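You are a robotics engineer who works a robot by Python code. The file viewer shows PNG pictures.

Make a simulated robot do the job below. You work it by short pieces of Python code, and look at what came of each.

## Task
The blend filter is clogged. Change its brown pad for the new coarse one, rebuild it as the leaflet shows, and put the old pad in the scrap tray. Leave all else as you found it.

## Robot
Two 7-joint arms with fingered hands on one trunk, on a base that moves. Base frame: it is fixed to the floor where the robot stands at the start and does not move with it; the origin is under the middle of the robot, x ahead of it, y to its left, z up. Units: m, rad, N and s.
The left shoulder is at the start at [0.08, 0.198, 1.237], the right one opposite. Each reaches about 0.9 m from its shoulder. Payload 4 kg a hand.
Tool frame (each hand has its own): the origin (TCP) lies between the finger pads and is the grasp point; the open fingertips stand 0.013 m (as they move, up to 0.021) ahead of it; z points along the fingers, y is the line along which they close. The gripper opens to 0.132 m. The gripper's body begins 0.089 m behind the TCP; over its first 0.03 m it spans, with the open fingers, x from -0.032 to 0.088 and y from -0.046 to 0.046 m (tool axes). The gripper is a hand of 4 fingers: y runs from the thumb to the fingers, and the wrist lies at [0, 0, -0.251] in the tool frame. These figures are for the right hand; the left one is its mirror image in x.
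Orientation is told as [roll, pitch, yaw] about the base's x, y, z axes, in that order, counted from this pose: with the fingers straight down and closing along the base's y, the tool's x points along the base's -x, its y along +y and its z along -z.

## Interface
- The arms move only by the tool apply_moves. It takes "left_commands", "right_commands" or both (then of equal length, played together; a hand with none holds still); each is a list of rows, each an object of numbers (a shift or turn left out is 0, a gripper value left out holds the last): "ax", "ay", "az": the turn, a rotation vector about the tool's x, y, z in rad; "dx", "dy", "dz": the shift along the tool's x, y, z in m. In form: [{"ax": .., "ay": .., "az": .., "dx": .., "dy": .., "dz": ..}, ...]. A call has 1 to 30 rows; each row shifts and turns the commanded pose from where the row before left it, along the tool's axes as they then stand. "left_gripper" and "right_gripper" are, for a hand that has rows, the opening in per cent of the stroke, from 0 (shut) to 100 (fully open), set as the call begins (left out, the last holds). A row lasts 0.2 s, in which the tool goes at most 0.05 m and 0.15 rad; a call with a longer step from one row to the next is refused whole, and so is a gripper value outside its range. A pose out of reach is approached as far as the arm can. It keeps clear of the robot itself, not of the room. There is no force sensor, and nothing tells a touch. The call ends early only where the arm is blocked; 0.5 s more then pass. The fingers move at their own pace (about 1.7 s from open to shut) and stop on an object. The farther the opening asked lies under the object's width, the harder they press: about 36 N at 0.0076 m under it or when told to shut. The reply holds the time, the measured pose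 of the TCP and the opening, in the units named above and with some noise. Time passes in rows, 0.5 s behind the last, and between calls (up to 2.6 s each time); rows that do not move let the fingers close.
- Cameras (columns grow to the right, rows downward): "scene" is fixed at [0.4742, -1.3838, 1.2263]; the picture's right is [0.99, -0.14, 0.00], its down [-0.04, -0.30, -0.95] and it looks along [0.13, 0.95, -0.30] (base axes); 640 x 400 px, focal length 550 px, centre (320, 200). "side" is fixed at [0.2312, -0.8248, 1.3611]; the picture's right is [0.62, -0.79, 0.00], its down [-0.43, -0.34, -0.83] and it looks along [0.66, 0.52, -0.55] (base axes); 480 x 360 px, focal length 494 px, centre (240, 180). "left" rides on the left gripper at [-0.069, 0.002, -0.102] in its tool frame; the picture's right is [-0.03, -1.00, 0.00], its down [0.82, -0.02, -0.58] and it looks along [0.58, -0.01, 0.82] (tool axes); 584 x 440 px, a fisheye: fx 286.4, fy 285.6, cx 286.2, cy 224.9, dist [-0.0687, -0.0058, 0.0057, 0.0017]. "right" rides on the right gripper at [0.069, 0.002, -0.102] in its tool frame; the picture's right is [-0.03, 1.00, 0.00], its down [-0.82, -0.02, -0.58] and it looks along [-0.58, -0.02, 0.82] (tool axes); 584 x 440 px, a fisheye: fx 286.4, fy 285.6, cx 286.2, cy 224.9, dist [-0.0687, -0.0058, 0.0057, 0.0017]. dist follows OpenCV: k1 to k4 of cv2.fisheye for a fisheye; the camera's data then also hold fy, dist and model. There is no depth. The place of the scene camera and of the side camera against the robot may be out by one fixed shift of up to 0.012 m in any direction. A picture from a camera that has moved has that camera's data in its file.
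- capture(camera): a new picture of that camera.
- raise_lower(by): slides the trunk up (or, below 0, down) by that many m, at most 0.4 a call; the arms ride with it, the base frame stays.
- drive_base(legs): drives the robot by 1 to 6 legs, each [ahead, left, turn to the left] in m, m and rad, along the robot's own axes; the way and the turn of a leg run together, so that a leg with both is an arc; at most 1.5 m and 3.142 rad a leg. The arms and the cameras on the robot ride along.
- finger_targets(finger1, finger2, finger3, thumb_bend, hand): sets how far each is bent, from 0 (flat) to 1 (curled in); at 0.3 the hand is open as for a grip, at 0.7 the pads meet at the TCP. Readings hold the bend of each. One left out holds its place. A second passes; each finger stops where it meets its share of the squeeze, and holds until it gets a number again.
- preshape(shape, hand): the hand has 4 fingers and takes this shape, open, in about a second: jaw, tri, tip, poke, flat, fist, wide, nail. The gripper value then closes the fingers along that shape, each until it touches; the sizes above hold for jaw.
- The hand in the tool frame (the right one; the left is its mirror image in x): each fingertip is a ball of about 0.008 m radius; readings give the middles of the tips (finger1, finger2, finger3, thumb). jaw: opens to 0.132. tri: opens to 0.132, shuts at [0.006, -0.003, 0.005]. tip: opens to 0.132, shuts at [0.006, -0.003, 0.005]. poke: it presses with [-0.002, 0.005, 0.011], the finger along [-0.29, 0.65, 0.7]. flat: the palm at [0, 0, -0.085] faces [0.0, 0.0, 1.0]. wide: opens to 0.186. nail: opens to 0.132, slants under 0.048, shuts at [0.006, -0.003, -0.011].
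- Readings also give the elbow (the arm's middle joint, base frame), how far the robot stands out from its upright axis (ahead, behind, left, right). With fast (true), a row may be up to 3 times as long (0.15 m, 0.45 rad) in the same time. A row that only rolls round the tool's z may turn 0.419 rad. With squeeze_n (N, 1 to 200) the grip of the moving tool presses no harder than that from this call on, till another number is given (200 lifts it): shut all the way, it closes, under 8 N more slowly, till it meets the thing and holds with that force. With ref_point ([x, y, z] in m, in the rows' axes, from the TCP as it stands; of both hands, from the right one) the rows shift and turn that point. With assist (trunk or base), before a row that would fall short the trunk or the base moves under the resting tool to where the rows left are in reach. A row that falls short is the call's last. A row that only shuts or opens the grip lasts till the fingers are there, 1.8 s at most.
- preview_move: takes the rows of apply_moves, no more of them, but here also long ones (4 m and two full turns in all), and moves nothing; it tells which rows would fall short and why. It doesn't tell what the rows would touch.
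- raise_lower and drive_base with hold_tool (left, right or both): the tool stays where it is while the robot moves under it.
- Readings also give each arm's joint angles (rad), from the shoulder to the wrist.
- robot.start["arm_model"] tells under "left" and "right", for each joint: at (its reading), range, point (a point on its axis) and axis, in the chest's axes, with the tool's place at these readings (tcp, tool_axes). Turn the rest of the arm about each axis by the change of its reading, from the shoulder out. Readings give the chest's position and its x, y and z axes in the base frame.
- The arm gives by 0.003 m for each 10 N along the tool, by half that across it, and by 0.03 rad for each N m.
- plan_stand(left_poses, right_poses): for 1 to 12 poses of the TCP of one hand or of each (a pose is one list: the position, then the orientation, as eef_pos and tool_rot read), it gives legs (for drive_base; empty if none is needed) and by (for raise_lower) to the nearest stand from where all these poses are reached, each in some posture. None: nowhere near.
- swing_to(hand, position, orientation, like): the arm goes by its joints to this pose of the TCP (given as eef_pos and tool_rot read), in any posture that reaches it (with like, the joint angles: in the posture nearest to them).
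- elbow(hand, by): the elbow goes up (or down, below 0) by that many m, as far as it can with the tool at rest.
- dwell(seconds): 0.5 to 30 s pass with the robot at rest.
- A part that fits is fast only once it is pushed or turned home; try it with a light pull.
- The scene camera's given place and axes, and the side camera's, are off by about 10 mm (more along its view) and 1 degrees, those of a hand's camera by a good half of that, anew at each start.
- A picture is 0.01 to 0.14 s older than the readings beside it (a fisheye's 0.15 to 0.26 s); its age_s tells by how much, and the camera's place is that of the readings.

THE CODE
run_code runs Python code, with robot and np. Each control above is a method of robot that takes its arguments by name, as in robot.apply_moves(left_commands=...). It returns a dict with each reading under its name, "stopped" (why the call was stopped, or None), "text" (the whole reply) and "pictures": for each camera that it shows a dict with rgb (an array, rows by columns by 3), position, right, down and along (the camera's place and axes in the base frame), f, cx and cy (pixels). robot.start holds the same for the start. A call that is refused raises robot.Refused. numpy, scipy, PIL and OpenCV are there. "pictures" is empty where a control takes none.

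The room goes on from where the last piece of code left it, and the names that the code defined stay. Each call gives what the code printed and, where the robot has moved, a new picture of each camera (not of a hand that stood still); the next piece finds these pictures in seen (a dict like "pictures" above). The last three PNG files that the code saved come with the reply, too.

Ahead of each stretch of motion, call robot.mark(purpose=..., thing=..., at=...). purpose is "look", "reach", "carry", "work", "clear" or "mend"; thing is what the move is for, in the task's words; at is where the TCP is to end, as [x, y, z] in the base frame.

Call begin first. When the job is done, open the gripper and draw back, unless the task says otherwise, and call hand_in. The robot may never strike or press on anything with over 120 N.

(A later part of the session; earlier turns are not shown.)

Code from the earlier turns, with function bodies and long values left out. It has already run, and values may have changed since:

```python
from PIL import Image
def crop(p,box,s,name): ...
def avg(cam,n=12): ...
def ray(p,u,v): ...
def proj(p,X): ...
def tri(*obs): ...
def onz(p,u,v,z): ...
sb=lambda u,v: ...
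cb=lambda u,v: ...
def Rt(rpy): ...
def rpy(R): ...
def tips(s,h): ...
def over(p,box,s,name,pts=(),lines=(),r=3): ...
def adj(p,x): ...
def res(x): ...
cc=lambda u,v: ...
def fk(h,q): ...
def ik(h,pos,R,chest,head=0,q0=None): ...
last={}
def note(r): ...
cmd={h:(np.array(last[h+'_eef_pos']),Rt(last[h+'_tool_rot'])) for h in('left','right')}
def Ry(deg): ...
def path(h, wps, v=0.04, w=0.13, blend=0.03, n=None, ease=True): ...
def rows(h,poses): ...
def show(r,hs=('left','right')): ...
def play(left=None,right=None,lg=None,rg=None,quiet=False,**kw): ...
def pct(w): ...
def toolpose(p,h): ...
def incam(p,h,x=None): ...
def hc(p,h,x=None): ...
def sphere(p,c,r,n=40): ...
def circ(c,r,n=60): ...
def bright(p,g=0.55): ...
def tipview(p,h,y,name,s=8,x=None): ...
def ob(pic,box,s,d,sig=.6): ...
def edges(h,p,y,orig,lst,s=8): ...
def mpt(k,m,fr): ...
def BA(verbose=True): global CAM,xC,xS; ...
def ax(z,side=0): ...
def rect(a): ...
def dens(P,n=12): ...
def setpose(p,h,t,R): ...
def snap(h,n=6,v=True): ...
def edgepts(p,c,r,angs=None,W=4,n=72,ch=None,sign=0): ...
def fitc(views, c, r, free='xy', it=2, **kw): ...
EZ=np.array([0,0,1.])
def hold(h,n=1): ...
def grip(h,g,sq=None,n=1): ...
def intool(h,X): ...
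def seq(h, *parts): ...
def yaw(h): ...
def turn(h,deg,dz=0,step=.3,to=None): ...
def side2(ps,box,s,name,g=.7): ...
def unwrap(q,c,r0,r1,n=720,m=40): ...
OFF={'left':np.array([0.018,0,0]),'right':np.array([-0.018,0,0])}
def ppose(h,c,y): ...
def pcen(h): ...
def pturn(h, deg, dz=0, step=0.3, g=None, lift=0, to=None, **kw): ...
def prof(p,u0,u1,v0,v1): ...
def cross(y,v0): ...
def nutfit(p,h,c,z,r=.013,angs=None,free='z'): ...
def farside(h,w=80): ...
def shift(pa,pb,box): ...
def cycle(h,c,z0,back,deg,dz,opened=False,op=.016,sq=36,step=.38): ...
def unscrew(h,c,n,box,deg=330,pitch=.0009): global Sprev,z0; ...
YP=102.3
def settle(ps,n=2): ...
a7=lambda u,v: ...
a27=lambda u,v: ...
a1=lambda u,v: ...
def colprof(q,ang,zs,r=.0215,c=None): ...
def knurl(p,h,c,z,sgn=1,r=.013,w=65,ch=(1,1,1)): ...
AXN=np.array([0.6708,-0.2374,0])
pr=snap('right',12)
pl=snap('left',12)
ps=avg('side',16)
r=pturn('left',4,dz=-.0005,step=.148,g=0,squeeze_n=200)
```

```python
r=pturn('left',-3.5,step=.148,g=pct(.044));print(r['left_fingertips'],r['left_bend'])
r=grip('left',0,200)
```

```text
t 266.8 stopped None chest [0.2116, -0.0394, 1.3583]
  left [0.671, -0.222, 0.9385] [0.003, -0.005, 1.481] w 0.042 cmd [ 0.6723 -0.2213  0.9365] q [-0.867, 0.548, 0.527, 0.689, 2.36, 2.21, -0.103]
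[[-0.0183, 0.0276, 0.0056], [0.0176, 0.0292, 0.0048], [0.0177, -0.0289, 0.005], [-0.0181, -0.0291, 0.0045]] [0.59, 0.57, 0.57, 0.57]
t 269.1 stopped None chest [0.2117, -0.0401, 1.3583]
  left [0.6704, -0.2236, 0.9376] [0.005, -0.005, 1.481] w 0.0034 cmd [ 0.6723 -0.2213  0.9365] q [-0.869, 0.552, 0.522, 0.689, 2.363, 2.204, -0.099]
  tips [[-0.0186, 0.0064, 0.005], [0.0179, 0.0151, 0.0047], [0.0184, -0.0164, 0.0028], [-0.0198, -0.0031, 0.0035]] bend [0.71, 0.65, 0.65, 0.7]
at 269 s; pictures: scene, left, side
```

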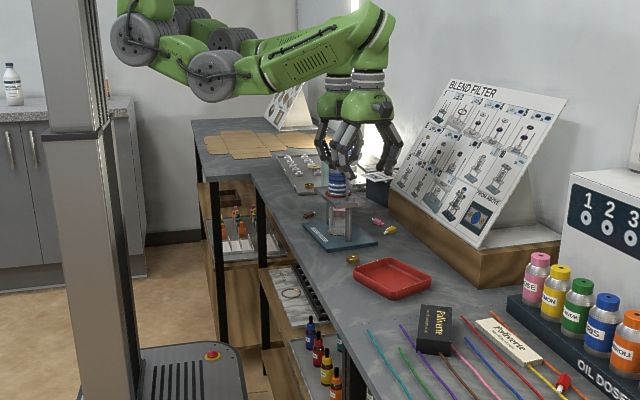

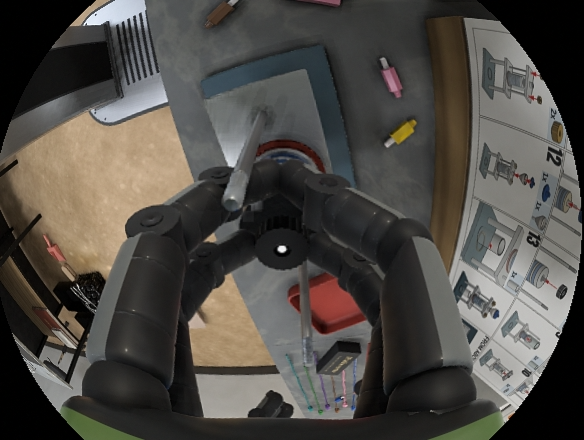

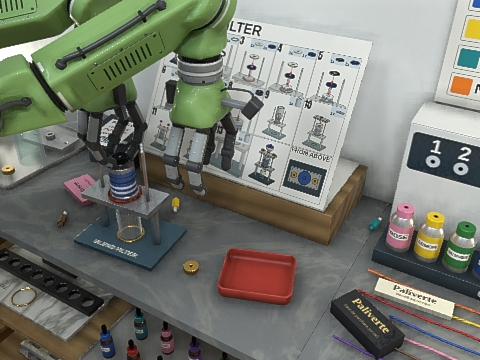

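```python
La=snap('left');knurl(La,'left',AXN,.935)
robot.mark(purpose='work',thing='black centre nut',at=list(map(float,ppose('left',AXN+EZ*0.9365,YP+18)[0])))
r=pturn('left',YP+18-yaw('left'),step=.12);print(r['left_fingertips'],r['left_bend'])
note(robot.dwell(seconds=.5))
Lb=snap('left');knurl(Lb,'left',AXN,.935)
side2([La,Lb],(220,180,340,300),5,'a.png',.5)
```

```text
left cam-cmd [-0.0001 -0.001   0.0022] read-cmd [-0.0019 -0.0023  0.0011] mean [-0.0007 -0.0013  0.0014] rot err [0.0037 0.0048 0.0008]
fit [ 0.6714 -0.2383  0.935   0.013 ] n 47 med 0.13
    {20: (np.float64(0.004), np.float64(7.3)), 24: (np.float64(0.042), np.float64(13.0)), 28: (np.float64(0.02), np.float64(3.5))} hand yaw 84.8
t 270.8 stopped None chest [0.2112, -0.0403, 1.3582]
  left [0.6619, -0.2259, 0.9379] [0.0, 0.001, 2.094] w 0.0036 cmd [ 0.6626 -0.2234  0.9365] q [-0.883, 0.539, 0.471, 0.792, 2.328, 2.258, 0.496]
[[-0.0186, 0.0064, 0.005], [0.0179, 0.0151, 0.0047], [0.0184, -0.0164, 0.0028], [-0.0198, -0.0031, 0.0035]] [0.71, 0.66, 0.65, 0.7]
left cam-cmd [-0.0012 -0.0016  0.0023] read-cmd [-0.0006 -0.0025  0.0013] mean [-0.0008 -0.0014  0.0015] rot err [-0.0002  0.0018 -0.0036]
fit [ 0.6714 -0.238   0.935   0.013 ] n 47 med 0.18
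    {20: (np.float64(0.009), np.float64(10.5)), 24: (np.float64(0.04), np.float64(2.2)), 28: (np.float64(0.019), np.float64(11.6))} hand yaw 120.1
at 271 s; pictures: scene, left, side, a.png
```

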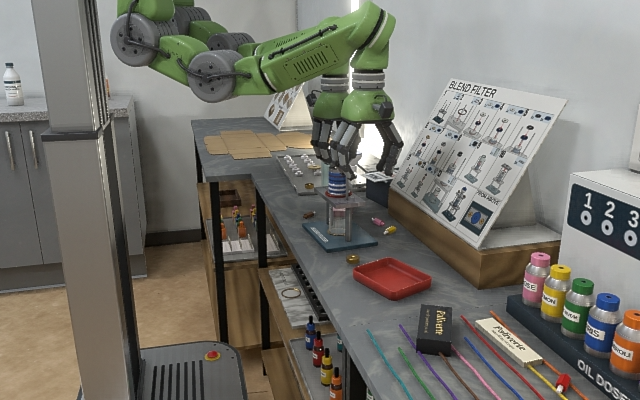

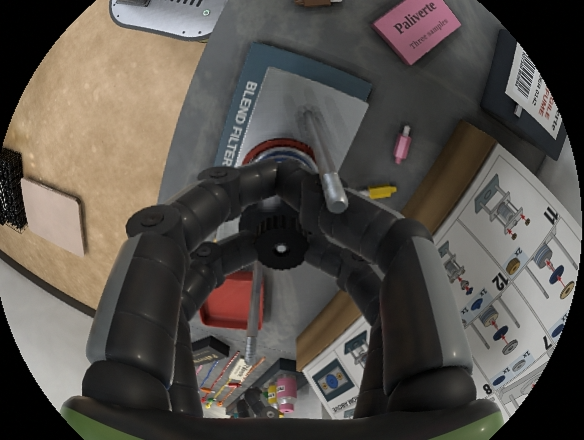

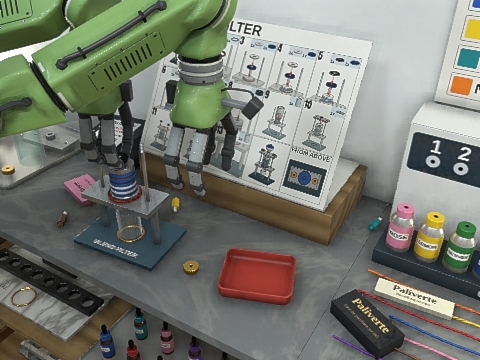

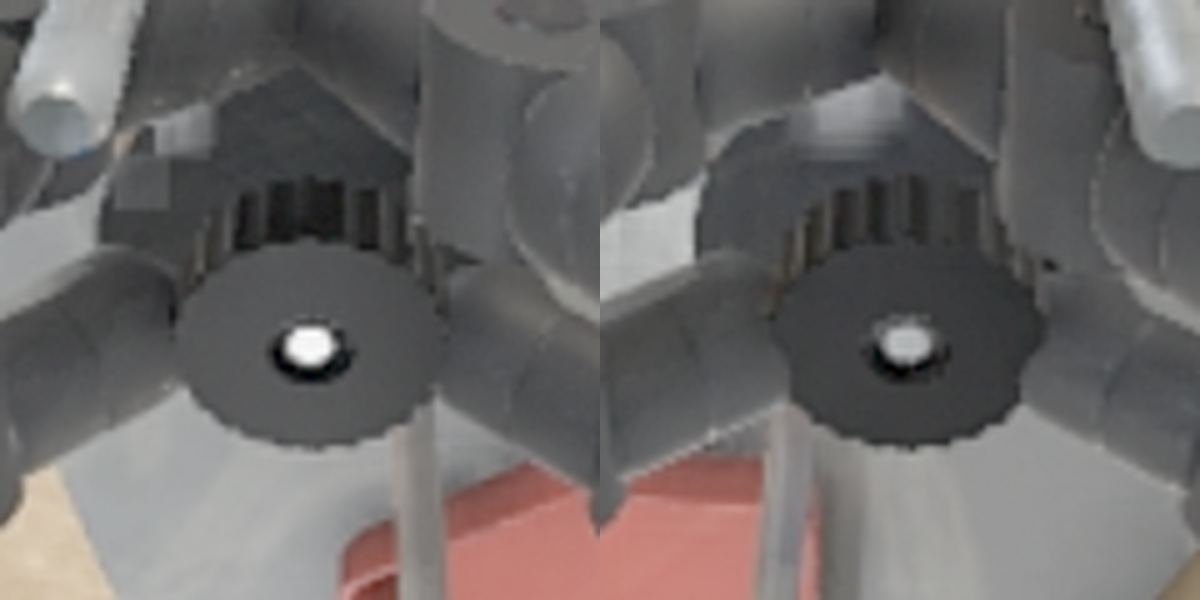

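```python
AXN=np.array([0.6711,-0.2376,0]);OFF['left']=np.array([.018,0,0])
robot.mark(purpose='work',thing='black centre nut',at=[0.6711,-0.2376,0.9367])
zN=.9367
p1=path('left',[(AXN+EZ*zN,Ry(YP-6))],v=.008,w=.145,ease=False)
keep=cmd['left'];cmd['left']=p1[-1];p2=turn('left',-37,step=.38);cmd['left']=keep
r=play(left=hold('left',1)+p1+p2,lg=pct(.036));print(r['left_fingertips'])
r=grip('left',0,36)
La=snap('left');knurl(La,'left',AXN,.935)
Image.fromarray(bright(La,.7)['rgb']).resize((1168,880),Image.LANCZOS).save('a.png')
```

```text
t 273.7 stopped None chest [0.2112, -0.04, 1.3588]
  left [0.6714, -0.239, 0.9389] [-0.001, -0.005, 1.028] w 0.0357 cmd [ 0.6711 -0.2376  0.9367] q [-0.892, 0.604, 0.51, 0.614, 2.395, 2.143, -0.492]
[[-0.0177, 0.0269, 0.005], [0.0186, 0.026, 0.0051], [0.0177, -0.0253, 0.0055], [-0.0193, -0.0262, 0.0051]]
t 275.6 stopped None chest [0.211, -0.0397, 1.3588]
  left [0.6714, -0.2388, 0.9393] [-0.001, -0.004, 1.031] w 0.0 cmd [ 0.6711 -0.2376  0.9367] q [-0.892, 0.604, 0.511, 0.616, 2.393, 2.143, -0.489]
  tips [[-0.0178, 0.0084, 0.006], [0.0186, 0.0066, 0.0065], [0.0178, -0.0075, 0.006], [-0.0189, -0.0055, 0.0055]] bend [0.7, 0.7, 0.7, 0.7]
left cam-cmd [-0.0012 -0.0001  0.0026] read-cmd [ 0.0003 -0.0012  0.0026] mean [-0.0008 -0.0013  0.0016] rot err [ 0.0037 -0.0023 -0.0034]
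fit [ 0.6699 -0.2378  0.935   0.013 ] n 43 med 0.25
    {20: (np.float64(0.01), np.float64(12.5)), 24: (np.float64(0.039), np.float64(6.4)), 28: (np.float64(0.01), np.float64(0.6))} hand yaw 59.1
at 276 s; pictures: scene, left, side, a.png
```

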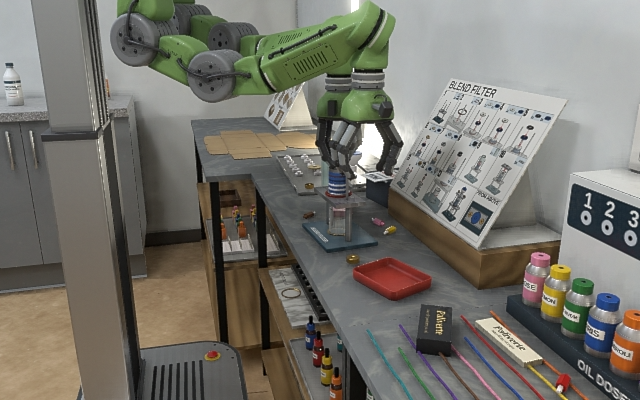

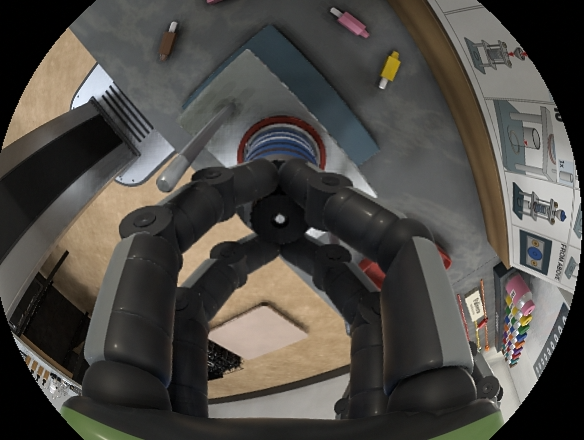

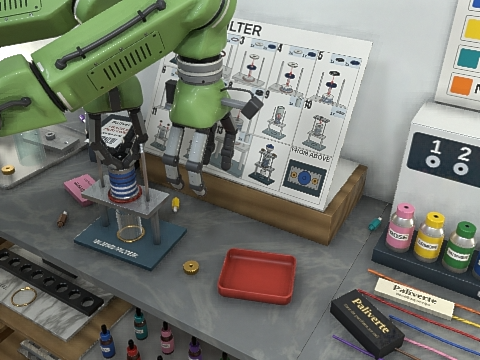

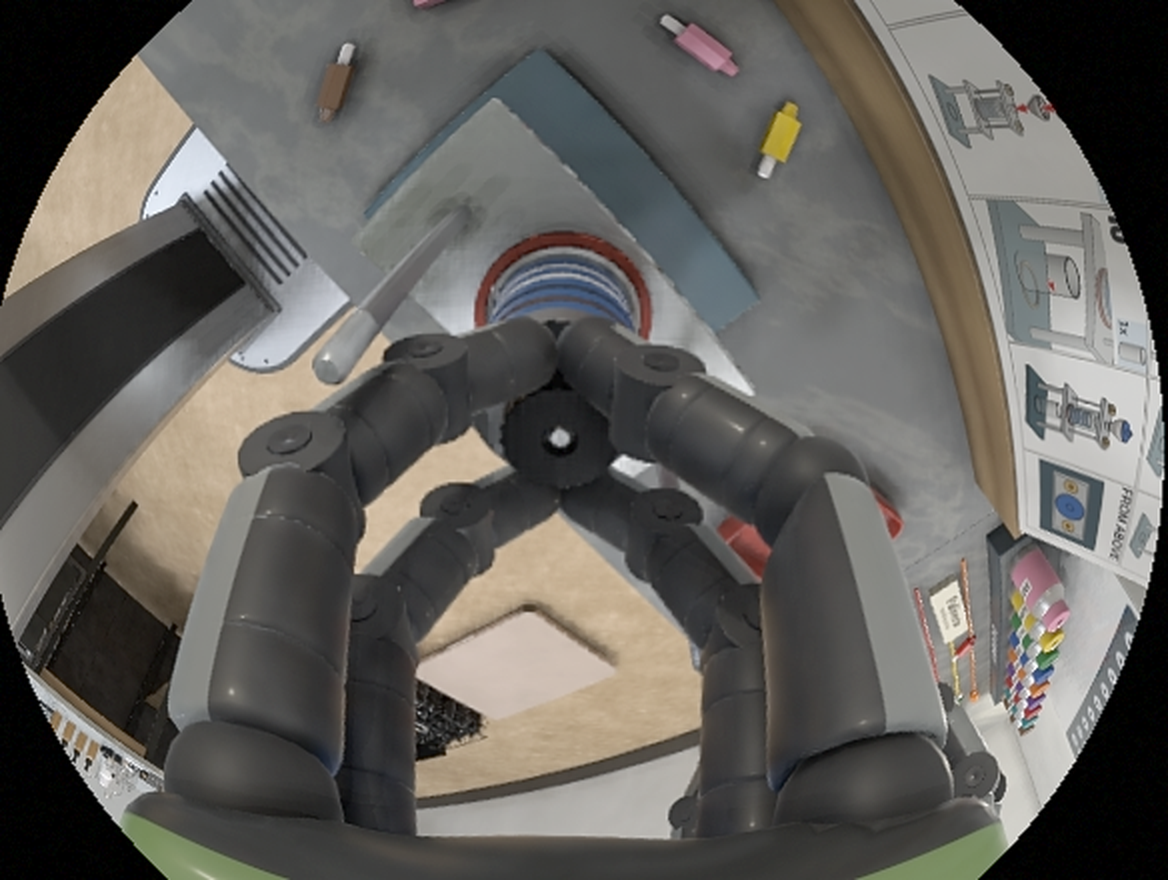

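```python
r=play(left=settle(turn('left',84,dz=-.0005,step=.36),1));print(r['left_fingertips'])
Lb=snap('left');knurl(Lb,'left',AXN,.935)
side2([La,Lb],(220,150,340,270),5,'a.png',.5)
```

```text
t 277.2 stopped None chest [0.2097, -0.0384, 1.3595]
  left [0.6705, -0.2399, 0.9372] [-0.002, -0.003, 2.502] w 0.0 cmd [ 0.6711 -0.2376  0.9362] q [-0.89, 0.665, 0.328, 0.778, 2.354, 2.213, 0.937]
[[-0.0179, 0.0038, 0.0032], [0.0182, 0.0034, 0.0039], [0.0185, -0.0032, 0.0036], [-0.019, -0.001, 0.0035]]
left cam-cmd [-0.0012 -0.      0.0018] read-cmd [-0.0006 -0.0023  0.001 ] mean [-0.0008 -0.0013  0.0016] rot err [0.0024 0.0015 0.0009]
fit [ 0.6718 -0.2384  0.935   0.013 ] n 47 med 0.21
    {20: (np.float64(0.011), np.float64(9.2)), 24: (np.float64(0.043), np.float64(9.9)), 28: (np.float64(0.026), np.float64(10.1))} hand yaw 143.4
at 277 s; pictures: scene, left, side, a.png
```

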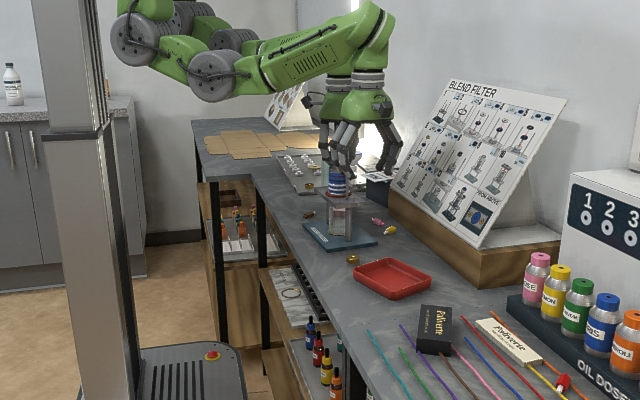

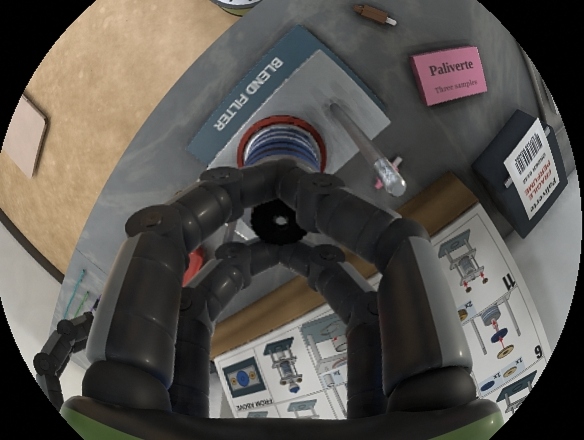

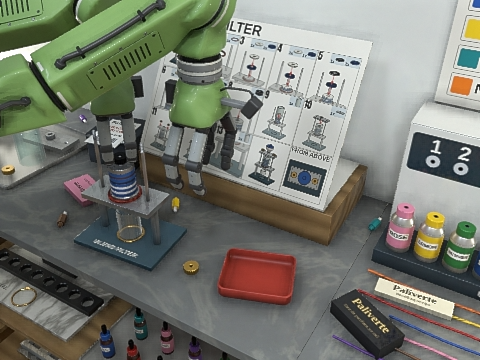

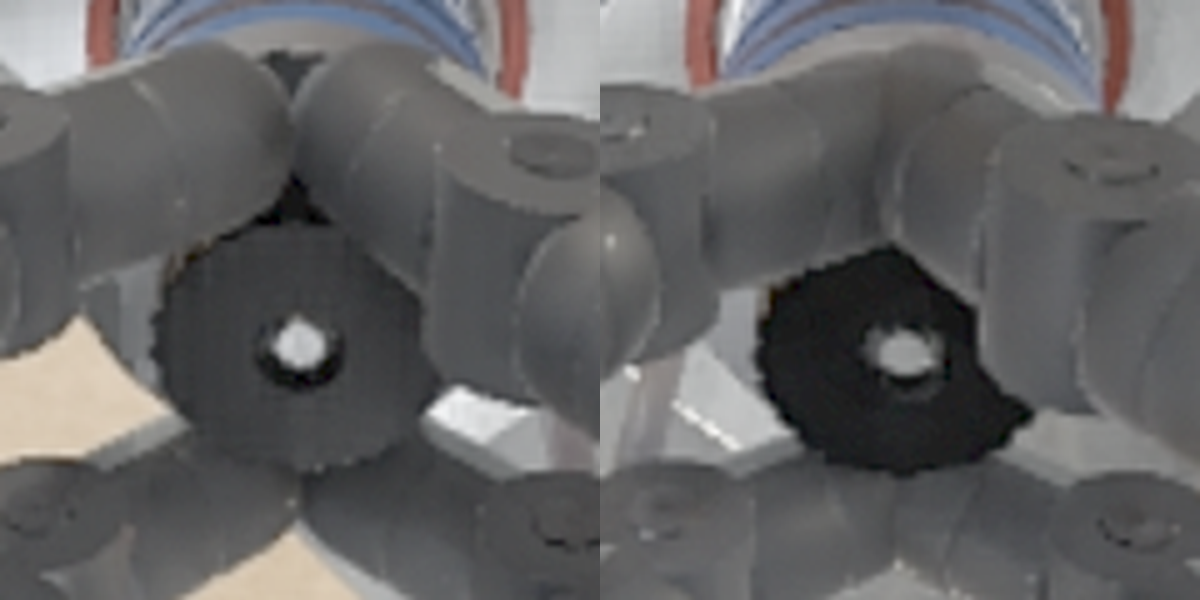

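```python
BL=[];tot=34+80
for i in range(2):
    back=yaw('left')-(YP-42)
    a,b=cycle('left',AXN,zN+tot/360*.0009-.0005,back,82.5,.0002,op=.022);tot+=82.5;BL.append((a,b))
    knurl(a,'left',AXN,.935+(tot-82)/360*.0009)
side2([BL[0][0],BL[1][0],BL[1][1]],(220,150,340,270),4,'a.png',.5)
```

```text
t 281.8 cmd [ 0.6711 -0.2376  0.9367] read [0.6702, -0.2399, 0.937] [0.001, 0.001, 2.489] q7 -0.48 0.918 tips [ 0.0047  0.0047 -0.0041 -0.0023]
fit [ 0.6696 -0.239   0.9353  0.013 ] n 47 med 0.12
    {20: (np.float64(0.003), np.float64(4.9)), 24: (np.float64(0.033), np.float64(8.0)), 28: (np.float64(0.0), np.float64(12.5))} hand yaw 60.0
t 287.3 cmd [ 0.6711 -0.2376  0.9369] read [0.6705, -0.2387, 0.938] [0.003, -0.006, 2.484] q7 -0.485 0.908 tips [ 0.0046  0.0048 -0.0047 -0.0038]
fit [ 0.6702 -0.2385  0.9355  0.013 ] n 47 med 0.14
    {20: (np.float64(0.016), np.float64(11.3)), 24: (np.float64(0.046), np.float64(10.6)), 28: (np.float64(0.012), np.float64(11.6))} hand yaw 60.0
at 287 s; pictures: scene, side, a.png
```

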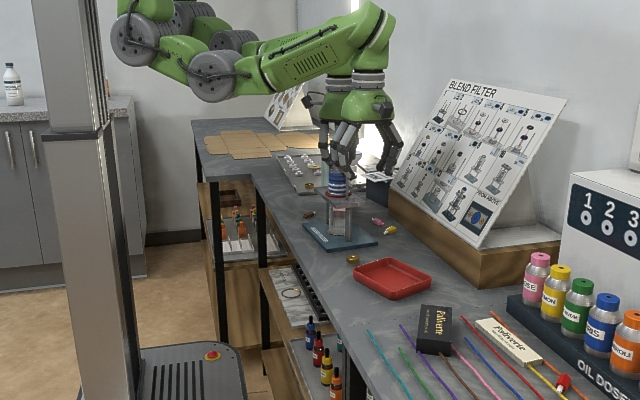

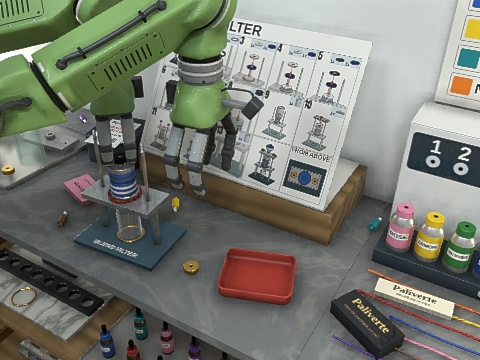

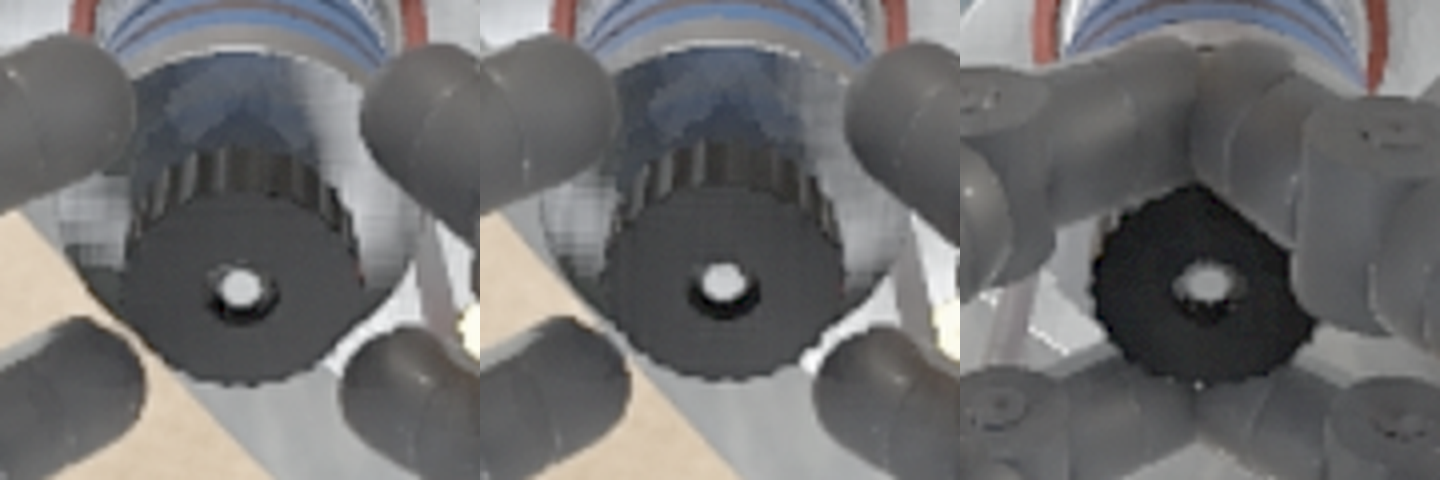

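```python
for i in range(4):
    back=yaw('left')-(YP-43.5)
    a,b=cycle('left',AXN,zN+tot/360*.0009-.0007,back,87,.0002,op=.022);tot+=82;BL.append((a,b))
    knurl(a,'left',AXN,.935+(tot-82)/360*.0009)
side2([BL[0][0],BL[2][0],BL[5][0]],(240,170,320,260),6,'a.png',.5)
```

```text
t 292.4 cmd [ 0.6711 -0.2376  0.9369] read [0.671, -0.2383, 0.9377] [-0.005, -0.003, 2.541] q7 -0.518 0.962 tips [ 0.0047  0.0047 -0.0038 -0.0038]
fit [ 0.6706 -0.2392  0.9357  0.013 ] n 47 med 0.16
    {20: (np.float64(0.009), np.float64(15.8)), 24: (np.float64(0.042), np.float64(12.8)), 28: (np.float64(0.006), np.float64(0.7))} hand yaw 58.4
t 297.4 cmd [ 0.6711 -0.2376  0.9371] read [0.6701, -0.2394, 0.9376] [0.0, -0.003, 2.54] q7 -0.52 0.958 tips [ 0.0054  0.0055 -0.0048 -0.0045]
fit [ 0.6697 -0.239   0.9359  0.013 ] n 48 med 0.13
    {20: (np.float64(0.01), np.float64(10.9)), 24: (np.float64(0.042), np.float64(8.4)), 28: (np.float64(0.015), np.float64(8.6))} hand yaw 58.6
t 302.1 cmd [ 0.6711 -0.2376  0.9373] read [0.6709, -0.2382, 0.9381] [0.0, -0.002, 2.536] q7 -0.525 0.951 tips [ 0.0034  0.0044 -0.0016 -0.0021]
fit [ 0.6692 -0.239   0.9361  0.013 ] n 48 med 0.14
    {20: (np.float64(0.022), np.float64(17.7)), 24: (np.float64(0.045), np.float64(1.9)), 28: (np.float64(0.009), np.float64(4.5))} hand yaw 58.4
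t 307.2 cmd [ 0.6711 -0.2376  0.9375] read [0.6693, -0.239, 0.938] [-0.001, -0.002, 2.543] q7 -0.529 0.96 tips [ 0.0043  0.0038 -0.0064 -0.003 ]
fit [ 0.6696 -0.2393  0.9363  0.013 ] n 46 med 0.13
    {20: (np.float64(0.006), np.float64(7.4)), 24: (np.float64(0.043), np.float64(10.9)), 28: (np.float64(0.016), np.float64(11.3))} hand yaw 58.3
at 307 s; pictures: scene, left, side, a.png
```

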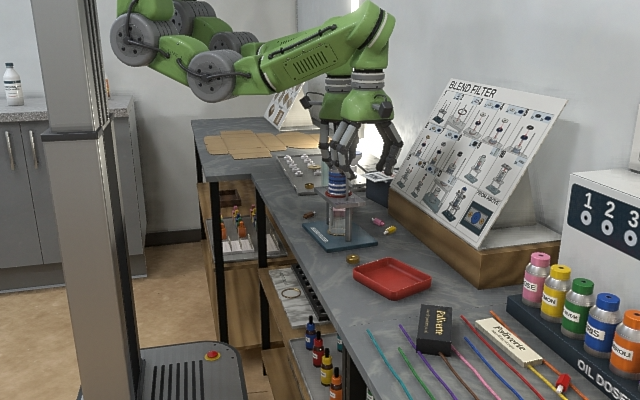

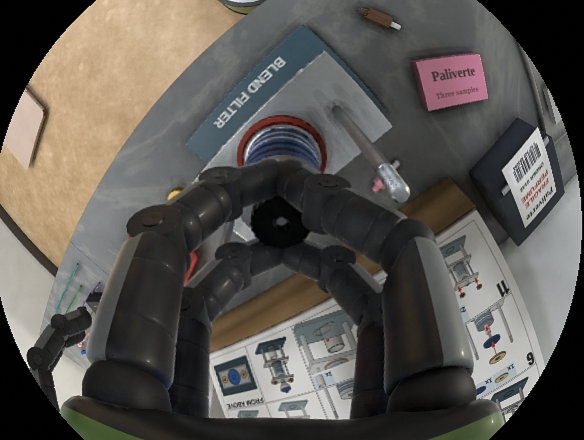

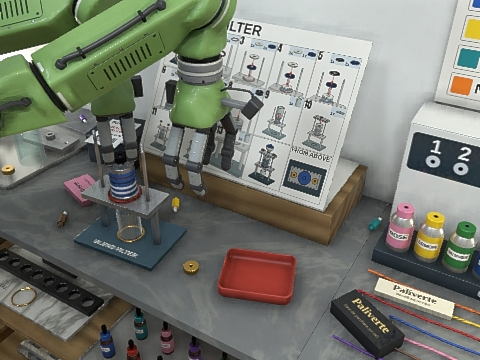

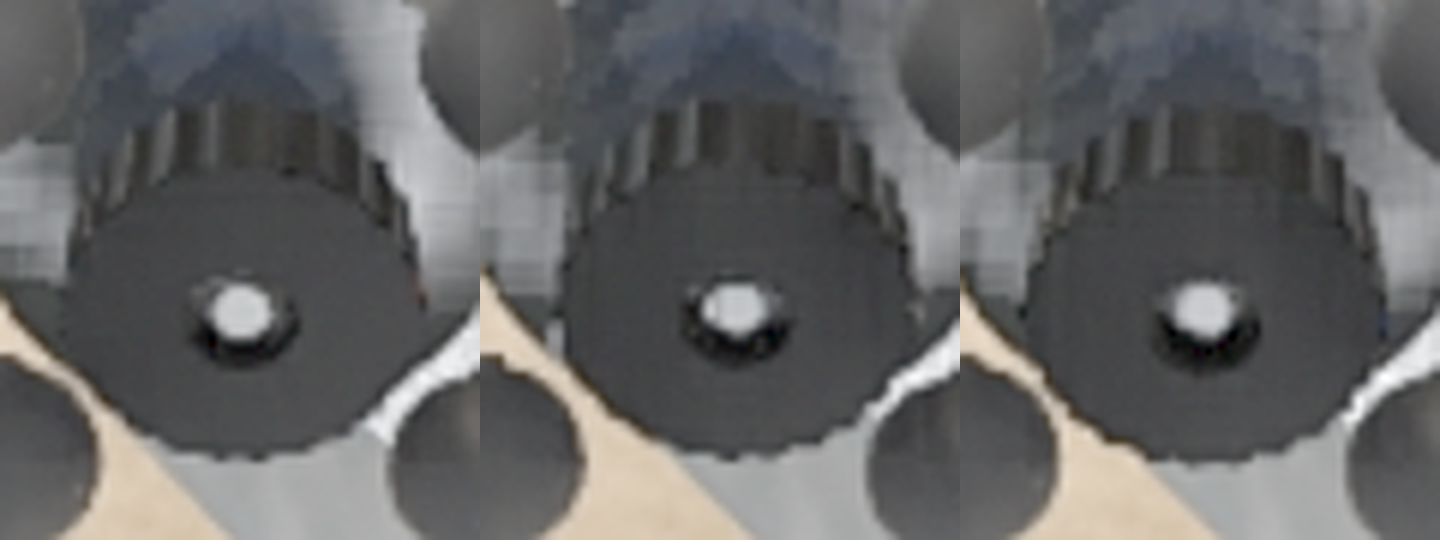

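```python
AXN=np.array([0.6707,-0.2380,0])
for i in range(9):
    back=yaw('left')-(YP-43.5)
    a,b=cycle('left',AXN,zN+tot/360*.001-.0007,back,87,.0003,op=.022);tot+=83;BL.append((a,b))
print(tot)
side2([BL[5][0],BL[10][0],BL[-1][0]],(240,170,320,260),6,'a.png',.5)
for k in (0,5,10,len(BL)-1): farside(BL[k][0],'left',AXN,.935) if False else None
```

```text
t 311.8 cmd [ 0.6707 -0.238   0.938 ] read [0.6695, -0.2387, 0.9381] [0.0, 0.0, 2.542] q7 -0.525 0.955 tips [ 0.006   0.0042 -0.0037 -0.0037]
t 316.4 cmd [ 0.6707 -0.238   0.9382] read [0.671, -0.2382, 0.9377] [0.005, -0.003, 2.546] q7 -0.531 0.956 tips [ 0.0055  0.0043 -0.0017 -0.0039]
t 321.1 cmd [ 0.6707 -0.238   0.9384] read [0.6707, -0.239, 0.9389] [0.002, -0.001, 2.545] q7 -0.534 0.953 tips [ 0.0054  0.0037 -0.0048 -0.0036]
t 325.7 cmd [ 0.6707 -0.238   0.9387] read [0.67, -0.2378, 0.9391] [0.001, -0.005, 2.541] q7 -0.538 0.948 tips [ 0.0049  0.0046 -0.0042 -0.0039]
t 330.2 cmd [ 0.6707 -0.238   0.9389] read [0.6714, -0.2392, 0.938] [-0.002, -0.004, 2.544] q7 -0.536 0.951 tips [ 0.0052  0.005  -0.004  -0.0032]
t 334.9 cmd [ 0.6707 -0.238   0.9391] read [0.6698, -0.2385, 0.9389] [0.0, 0.0, 2.542] q7 -0.539 0.948 tips [ 0.0045  0.0056 -0.003  -0.004 ]
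t 339.8 cmd [ 0.6707 -0.238   0.9394] read [0.6697, -0.2389, 0.939] [-0.001, -0.004, 2.537] q7 -0.538 0.941 tips [ 0.006   0.0017 -0.0033 -0.0034]
t 344.7 cmd [ 0.6707 -0.238   0.9396] read [0.6697, -0.2391, 0.9393] [-0.001, -0.003, 2.541] q7 -0.539 0.946 tips [ 0.0046  0.0046 -0.0037 -0.0039]
t 349.3 cmd [ 0.6707 -0.238   0.9398] read [0.6696, -0.2388, 0.9396] [-0.004, -0.001, 2.544] q7 -0.532 0.958 tips [ 0.0062  0.0053 -0.0048 -0.0027]
1354.0
at 349 s; pictures: scene, side, a.png
```

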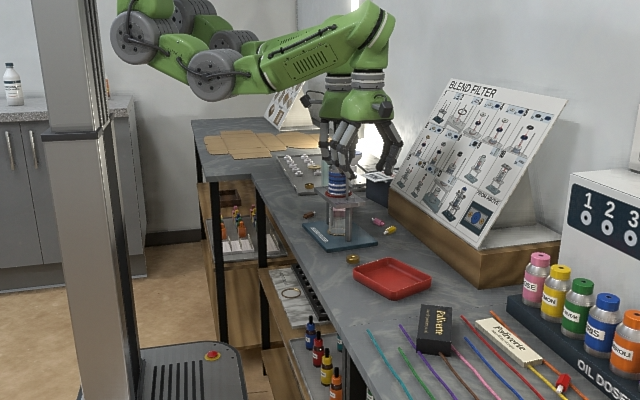

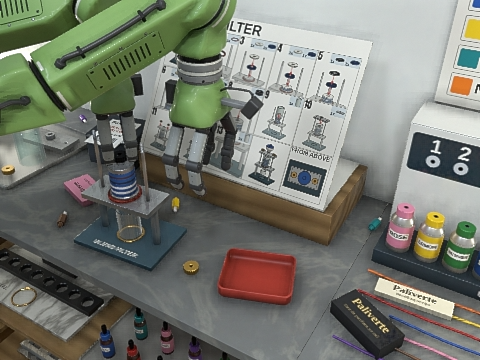

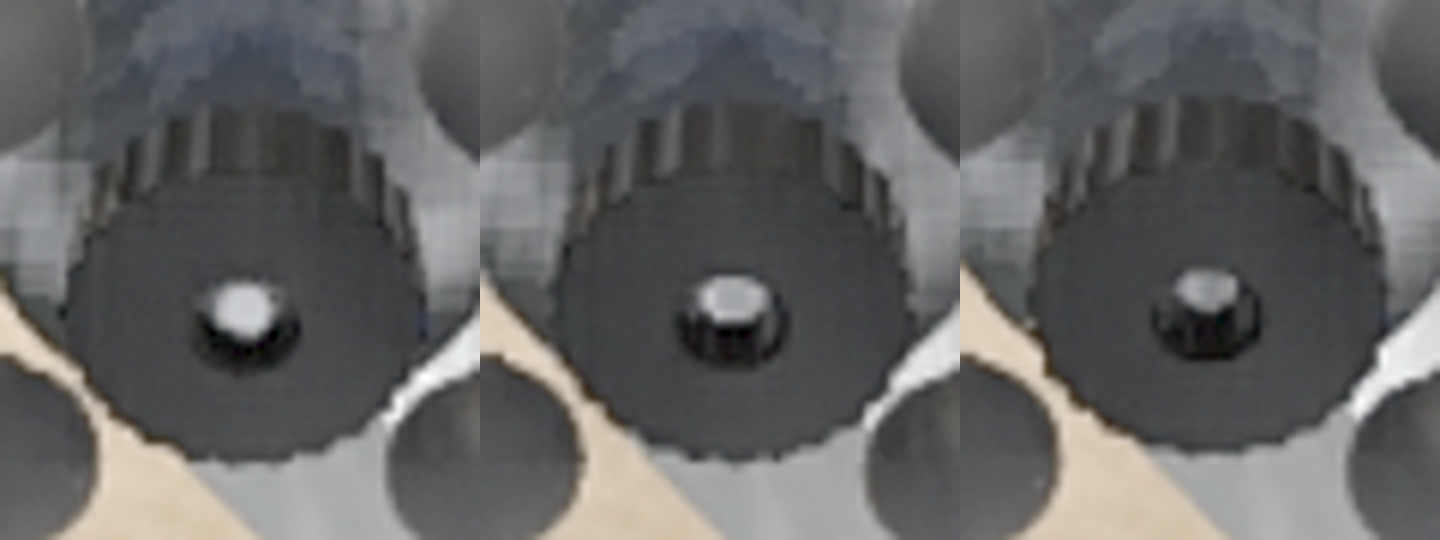

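```python
RB=[]
for i in range(2):
    back=yaw('left')-(YP-43.5)
    a,b=cycle('left',AXN,zN+tot/360*.001-.001,back,87,.0018,op=.022);tot+=83;BL.append((a,b));RB.append(snap('right',6,v=False))
print(tot)
side2([BL[-3][1],BL[-2][1],BL[-1][1]],(240,140,320,260),6,'a.png',.5)
side2([BL[-3][0],BL[-2][0],BL[-1][0]],(240,170,320,260),6,'b.png',.5)
```

```text
t 353.8 cmd [ 0.6707 -0.238   0.9413] read [0.6703, -0.2383, 0.9407] [-0.002, -0.007, 2.542] q7 -0.532 0.949 tips [ 0.0055  0.0032 -0.0044 -0.0026]
t 358.4 cmd [ 0.6707 -0.238   0.9415] read [0.6713, -0.2392, 0.9404] [-0.004, 0.0, 2.545] q7 -0.536 0.956 tips [ 0.0054  0.0037 -0.0019 -0.0027]
1520.0
at 358 s; pictures: scene, side, a.png, b.png
```

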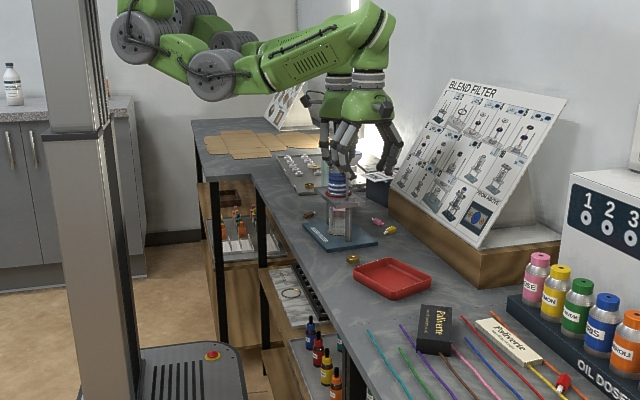

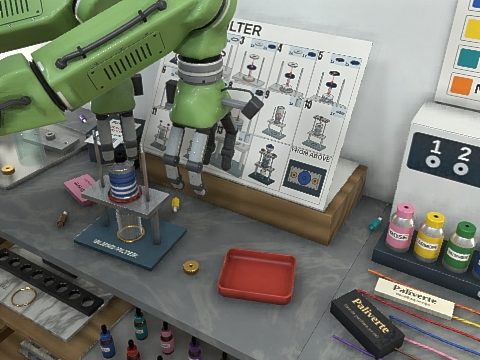

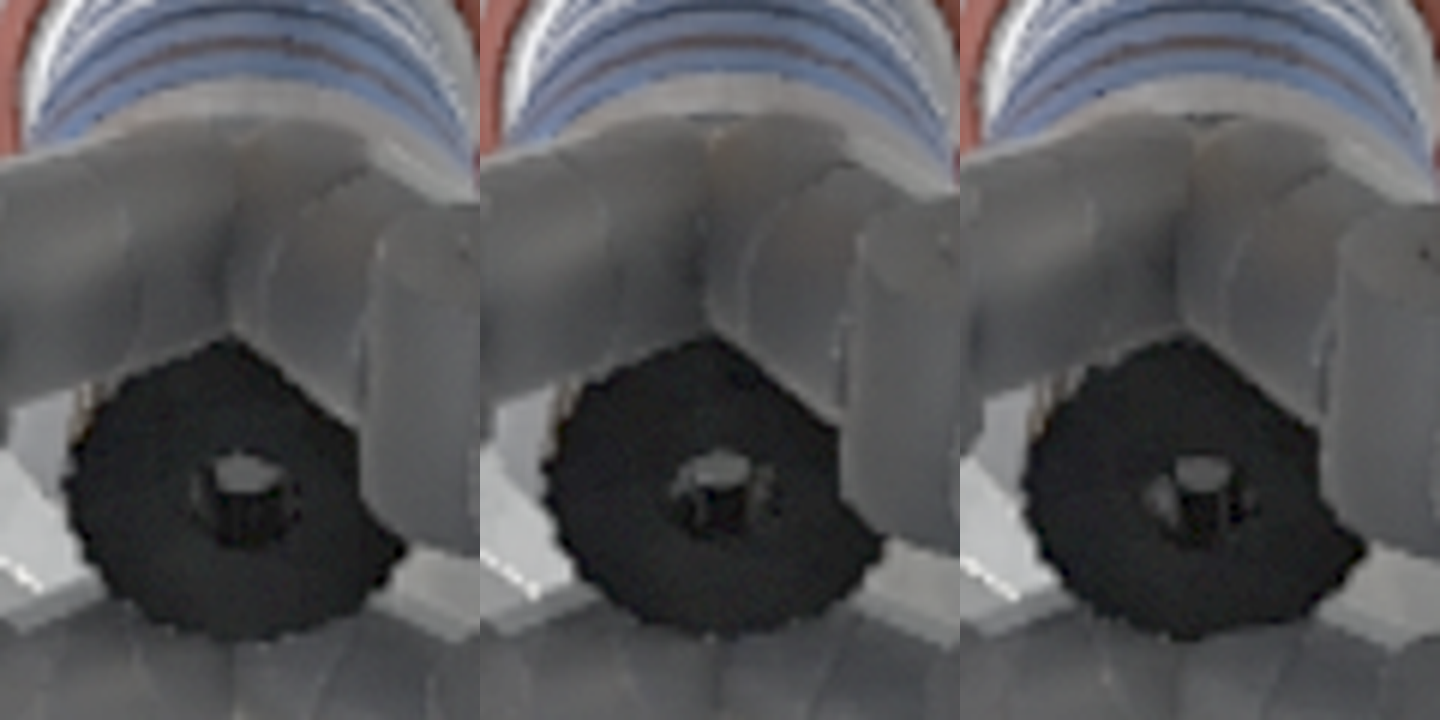

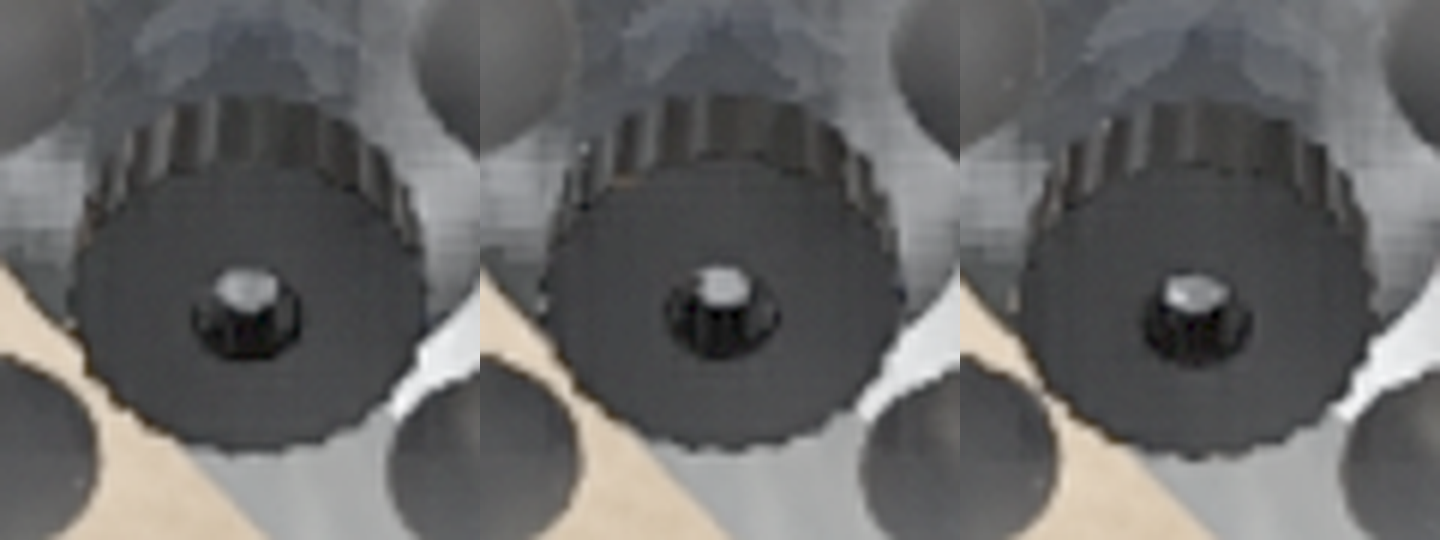

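```python
for i in range(4):
    back=yaw('left')-(YP-43.5)
    a,b=cycle('left',AXN,zN+tot/360*.001-.0012,back,87,.0018,op=.022);tot+=83;BL.append((a,b))
    t_,R_=toolpose(avg('left',2),'left');e=(last['left_eef_pos'][2]+t_[2])/2-cmd['left'][0][2];print('   z over aim',round(e,4),last['left_eef_pos'][2]-cmd['left'][0][2],t_[2]-cmd['left'][0][2])
    if e>.0006: break
print(tot)
side2([BL[-3][1],BL[-2][1],BL[-1][1]],(240,140,320,260),6,'a.png',.5)
side2([BL[-3][0],BL[-2][0],BL[-1][0]],(240,170,320,260),6,'b.png',.5)
```

```text
t 363.1 cmd [ 0.6707 -0.238   0.9415] read [0.6702, -0.2394, 0.9421] [0.001, -0.002, 2.541] q7 -0.538 0.948 tips [ 0.0033  0.0048 -0.0039 -0.0017]
   z over aim 0.001 0.0005777777777777882 0.001435075377278494
1603.0
at 363 s; pictures: scene, side, a.png, b.png
```

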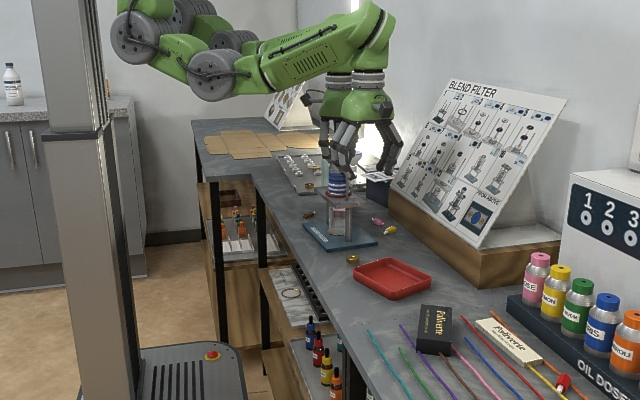

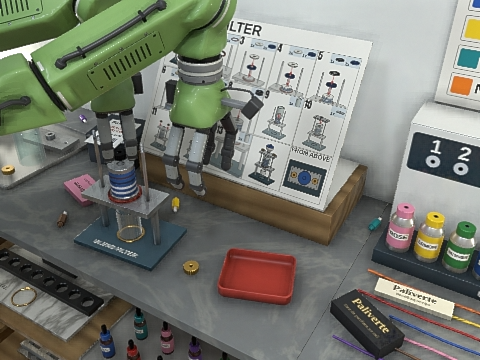

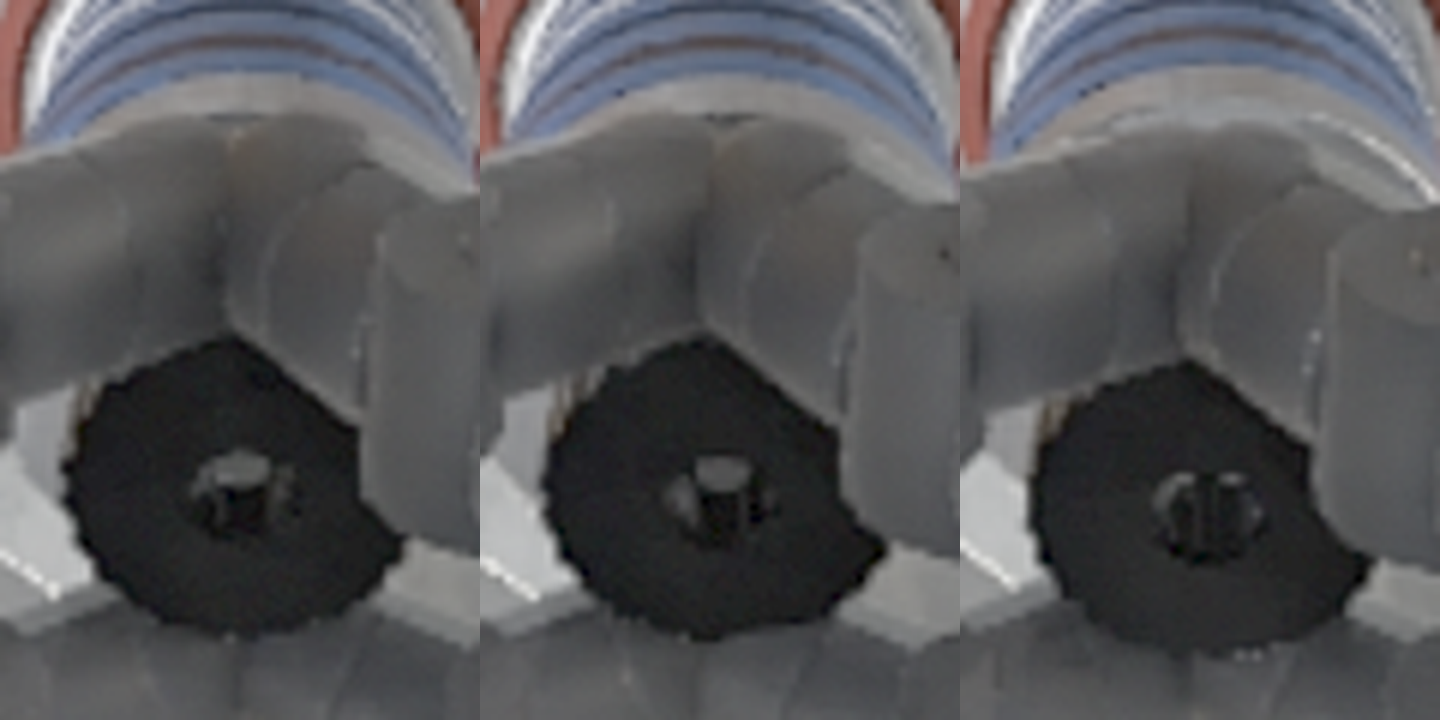

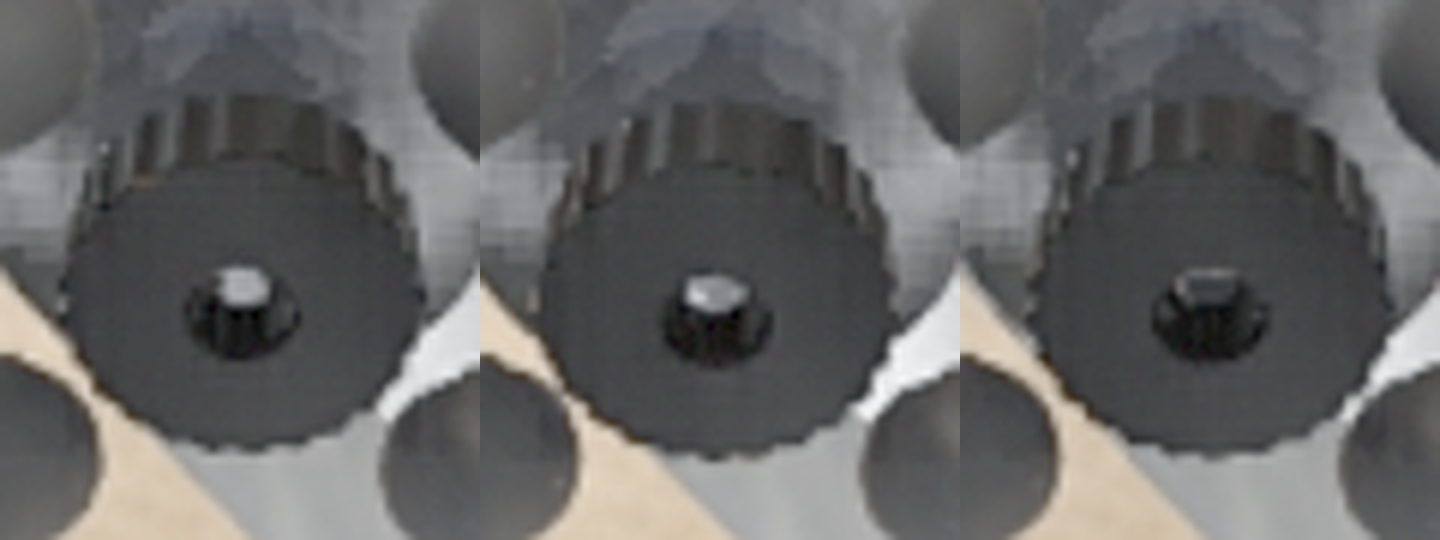

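```python
BN=np.array([0.664,0.212,0])
robot.mark(purpose='carry',thing='black centre nut',at=[0.664,0.212,0.7797])
z0=cmd['left'][0][2]
ps=seq('left',([(AXN+EZ*(z0+.012),None)],dict(v=.005,ease=False)),
 ([(AXN+EZ*1.012,Ry(YP+25)),(np.array([.667,-.10,1.012]),Ry(YP+12)),(BN+np.array([0,0,.92]),Ry(YP)),(BN+EZ*.80,None)],dict(v=.036,blend=[.02,.08,.05])))
print(len(ps))
r=play(left=settle(ps,1));print(r['left_fingertips'])
L60=snap('left');Image.fromarray(bright(L60,.7)['rgb']).resize((1168,880),Image.LANCZOS).save('a.png')
R60=snap('right',12);crop(bright(R60,.6),(205,255,345,395),7,'b.png')
S60=avg('side',16);crop(bright(S60,.7),(80,130,170,220),10,'c.png')
```

```text
23
t 369.0 stopped None chest [0.2098, -0.038, 1.3622]
  left [0.6634, 0.2105, 0.8013] [0.002, -0.001, 1.782] w 0.0 cmd [0.664 0.212 0.8  ] q [0.012, -0.154, 0.681, 1.107, 2.48, 2.002, -0.562]
[[-0.0179, 0.0033, 0.0026], [0.0176, 0.0048, 0.0045], [0.0177, -0.0036, 0.0049], [-0.0194, -0.0017, 0.0032]]
left cam-cmd [-0.0014 -0.0005  0.0009] read-cmd [-0.0006 -0.0015  0.0013] mean [-0.0009 -0.0004  0.0009] rot err [ 0.0004  0.002  -0.0033]
right cam-cmd [-0.0015  0.0013  0.0009] read-cmd [-0.0022  0.0005  0.002 ] mean [-0.0014  0.0001  0.0015] rot err [0.0065 0.0015 0.0027]
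at 369 s; pictures: scene, left, side, a.png, b.png, c.png
```

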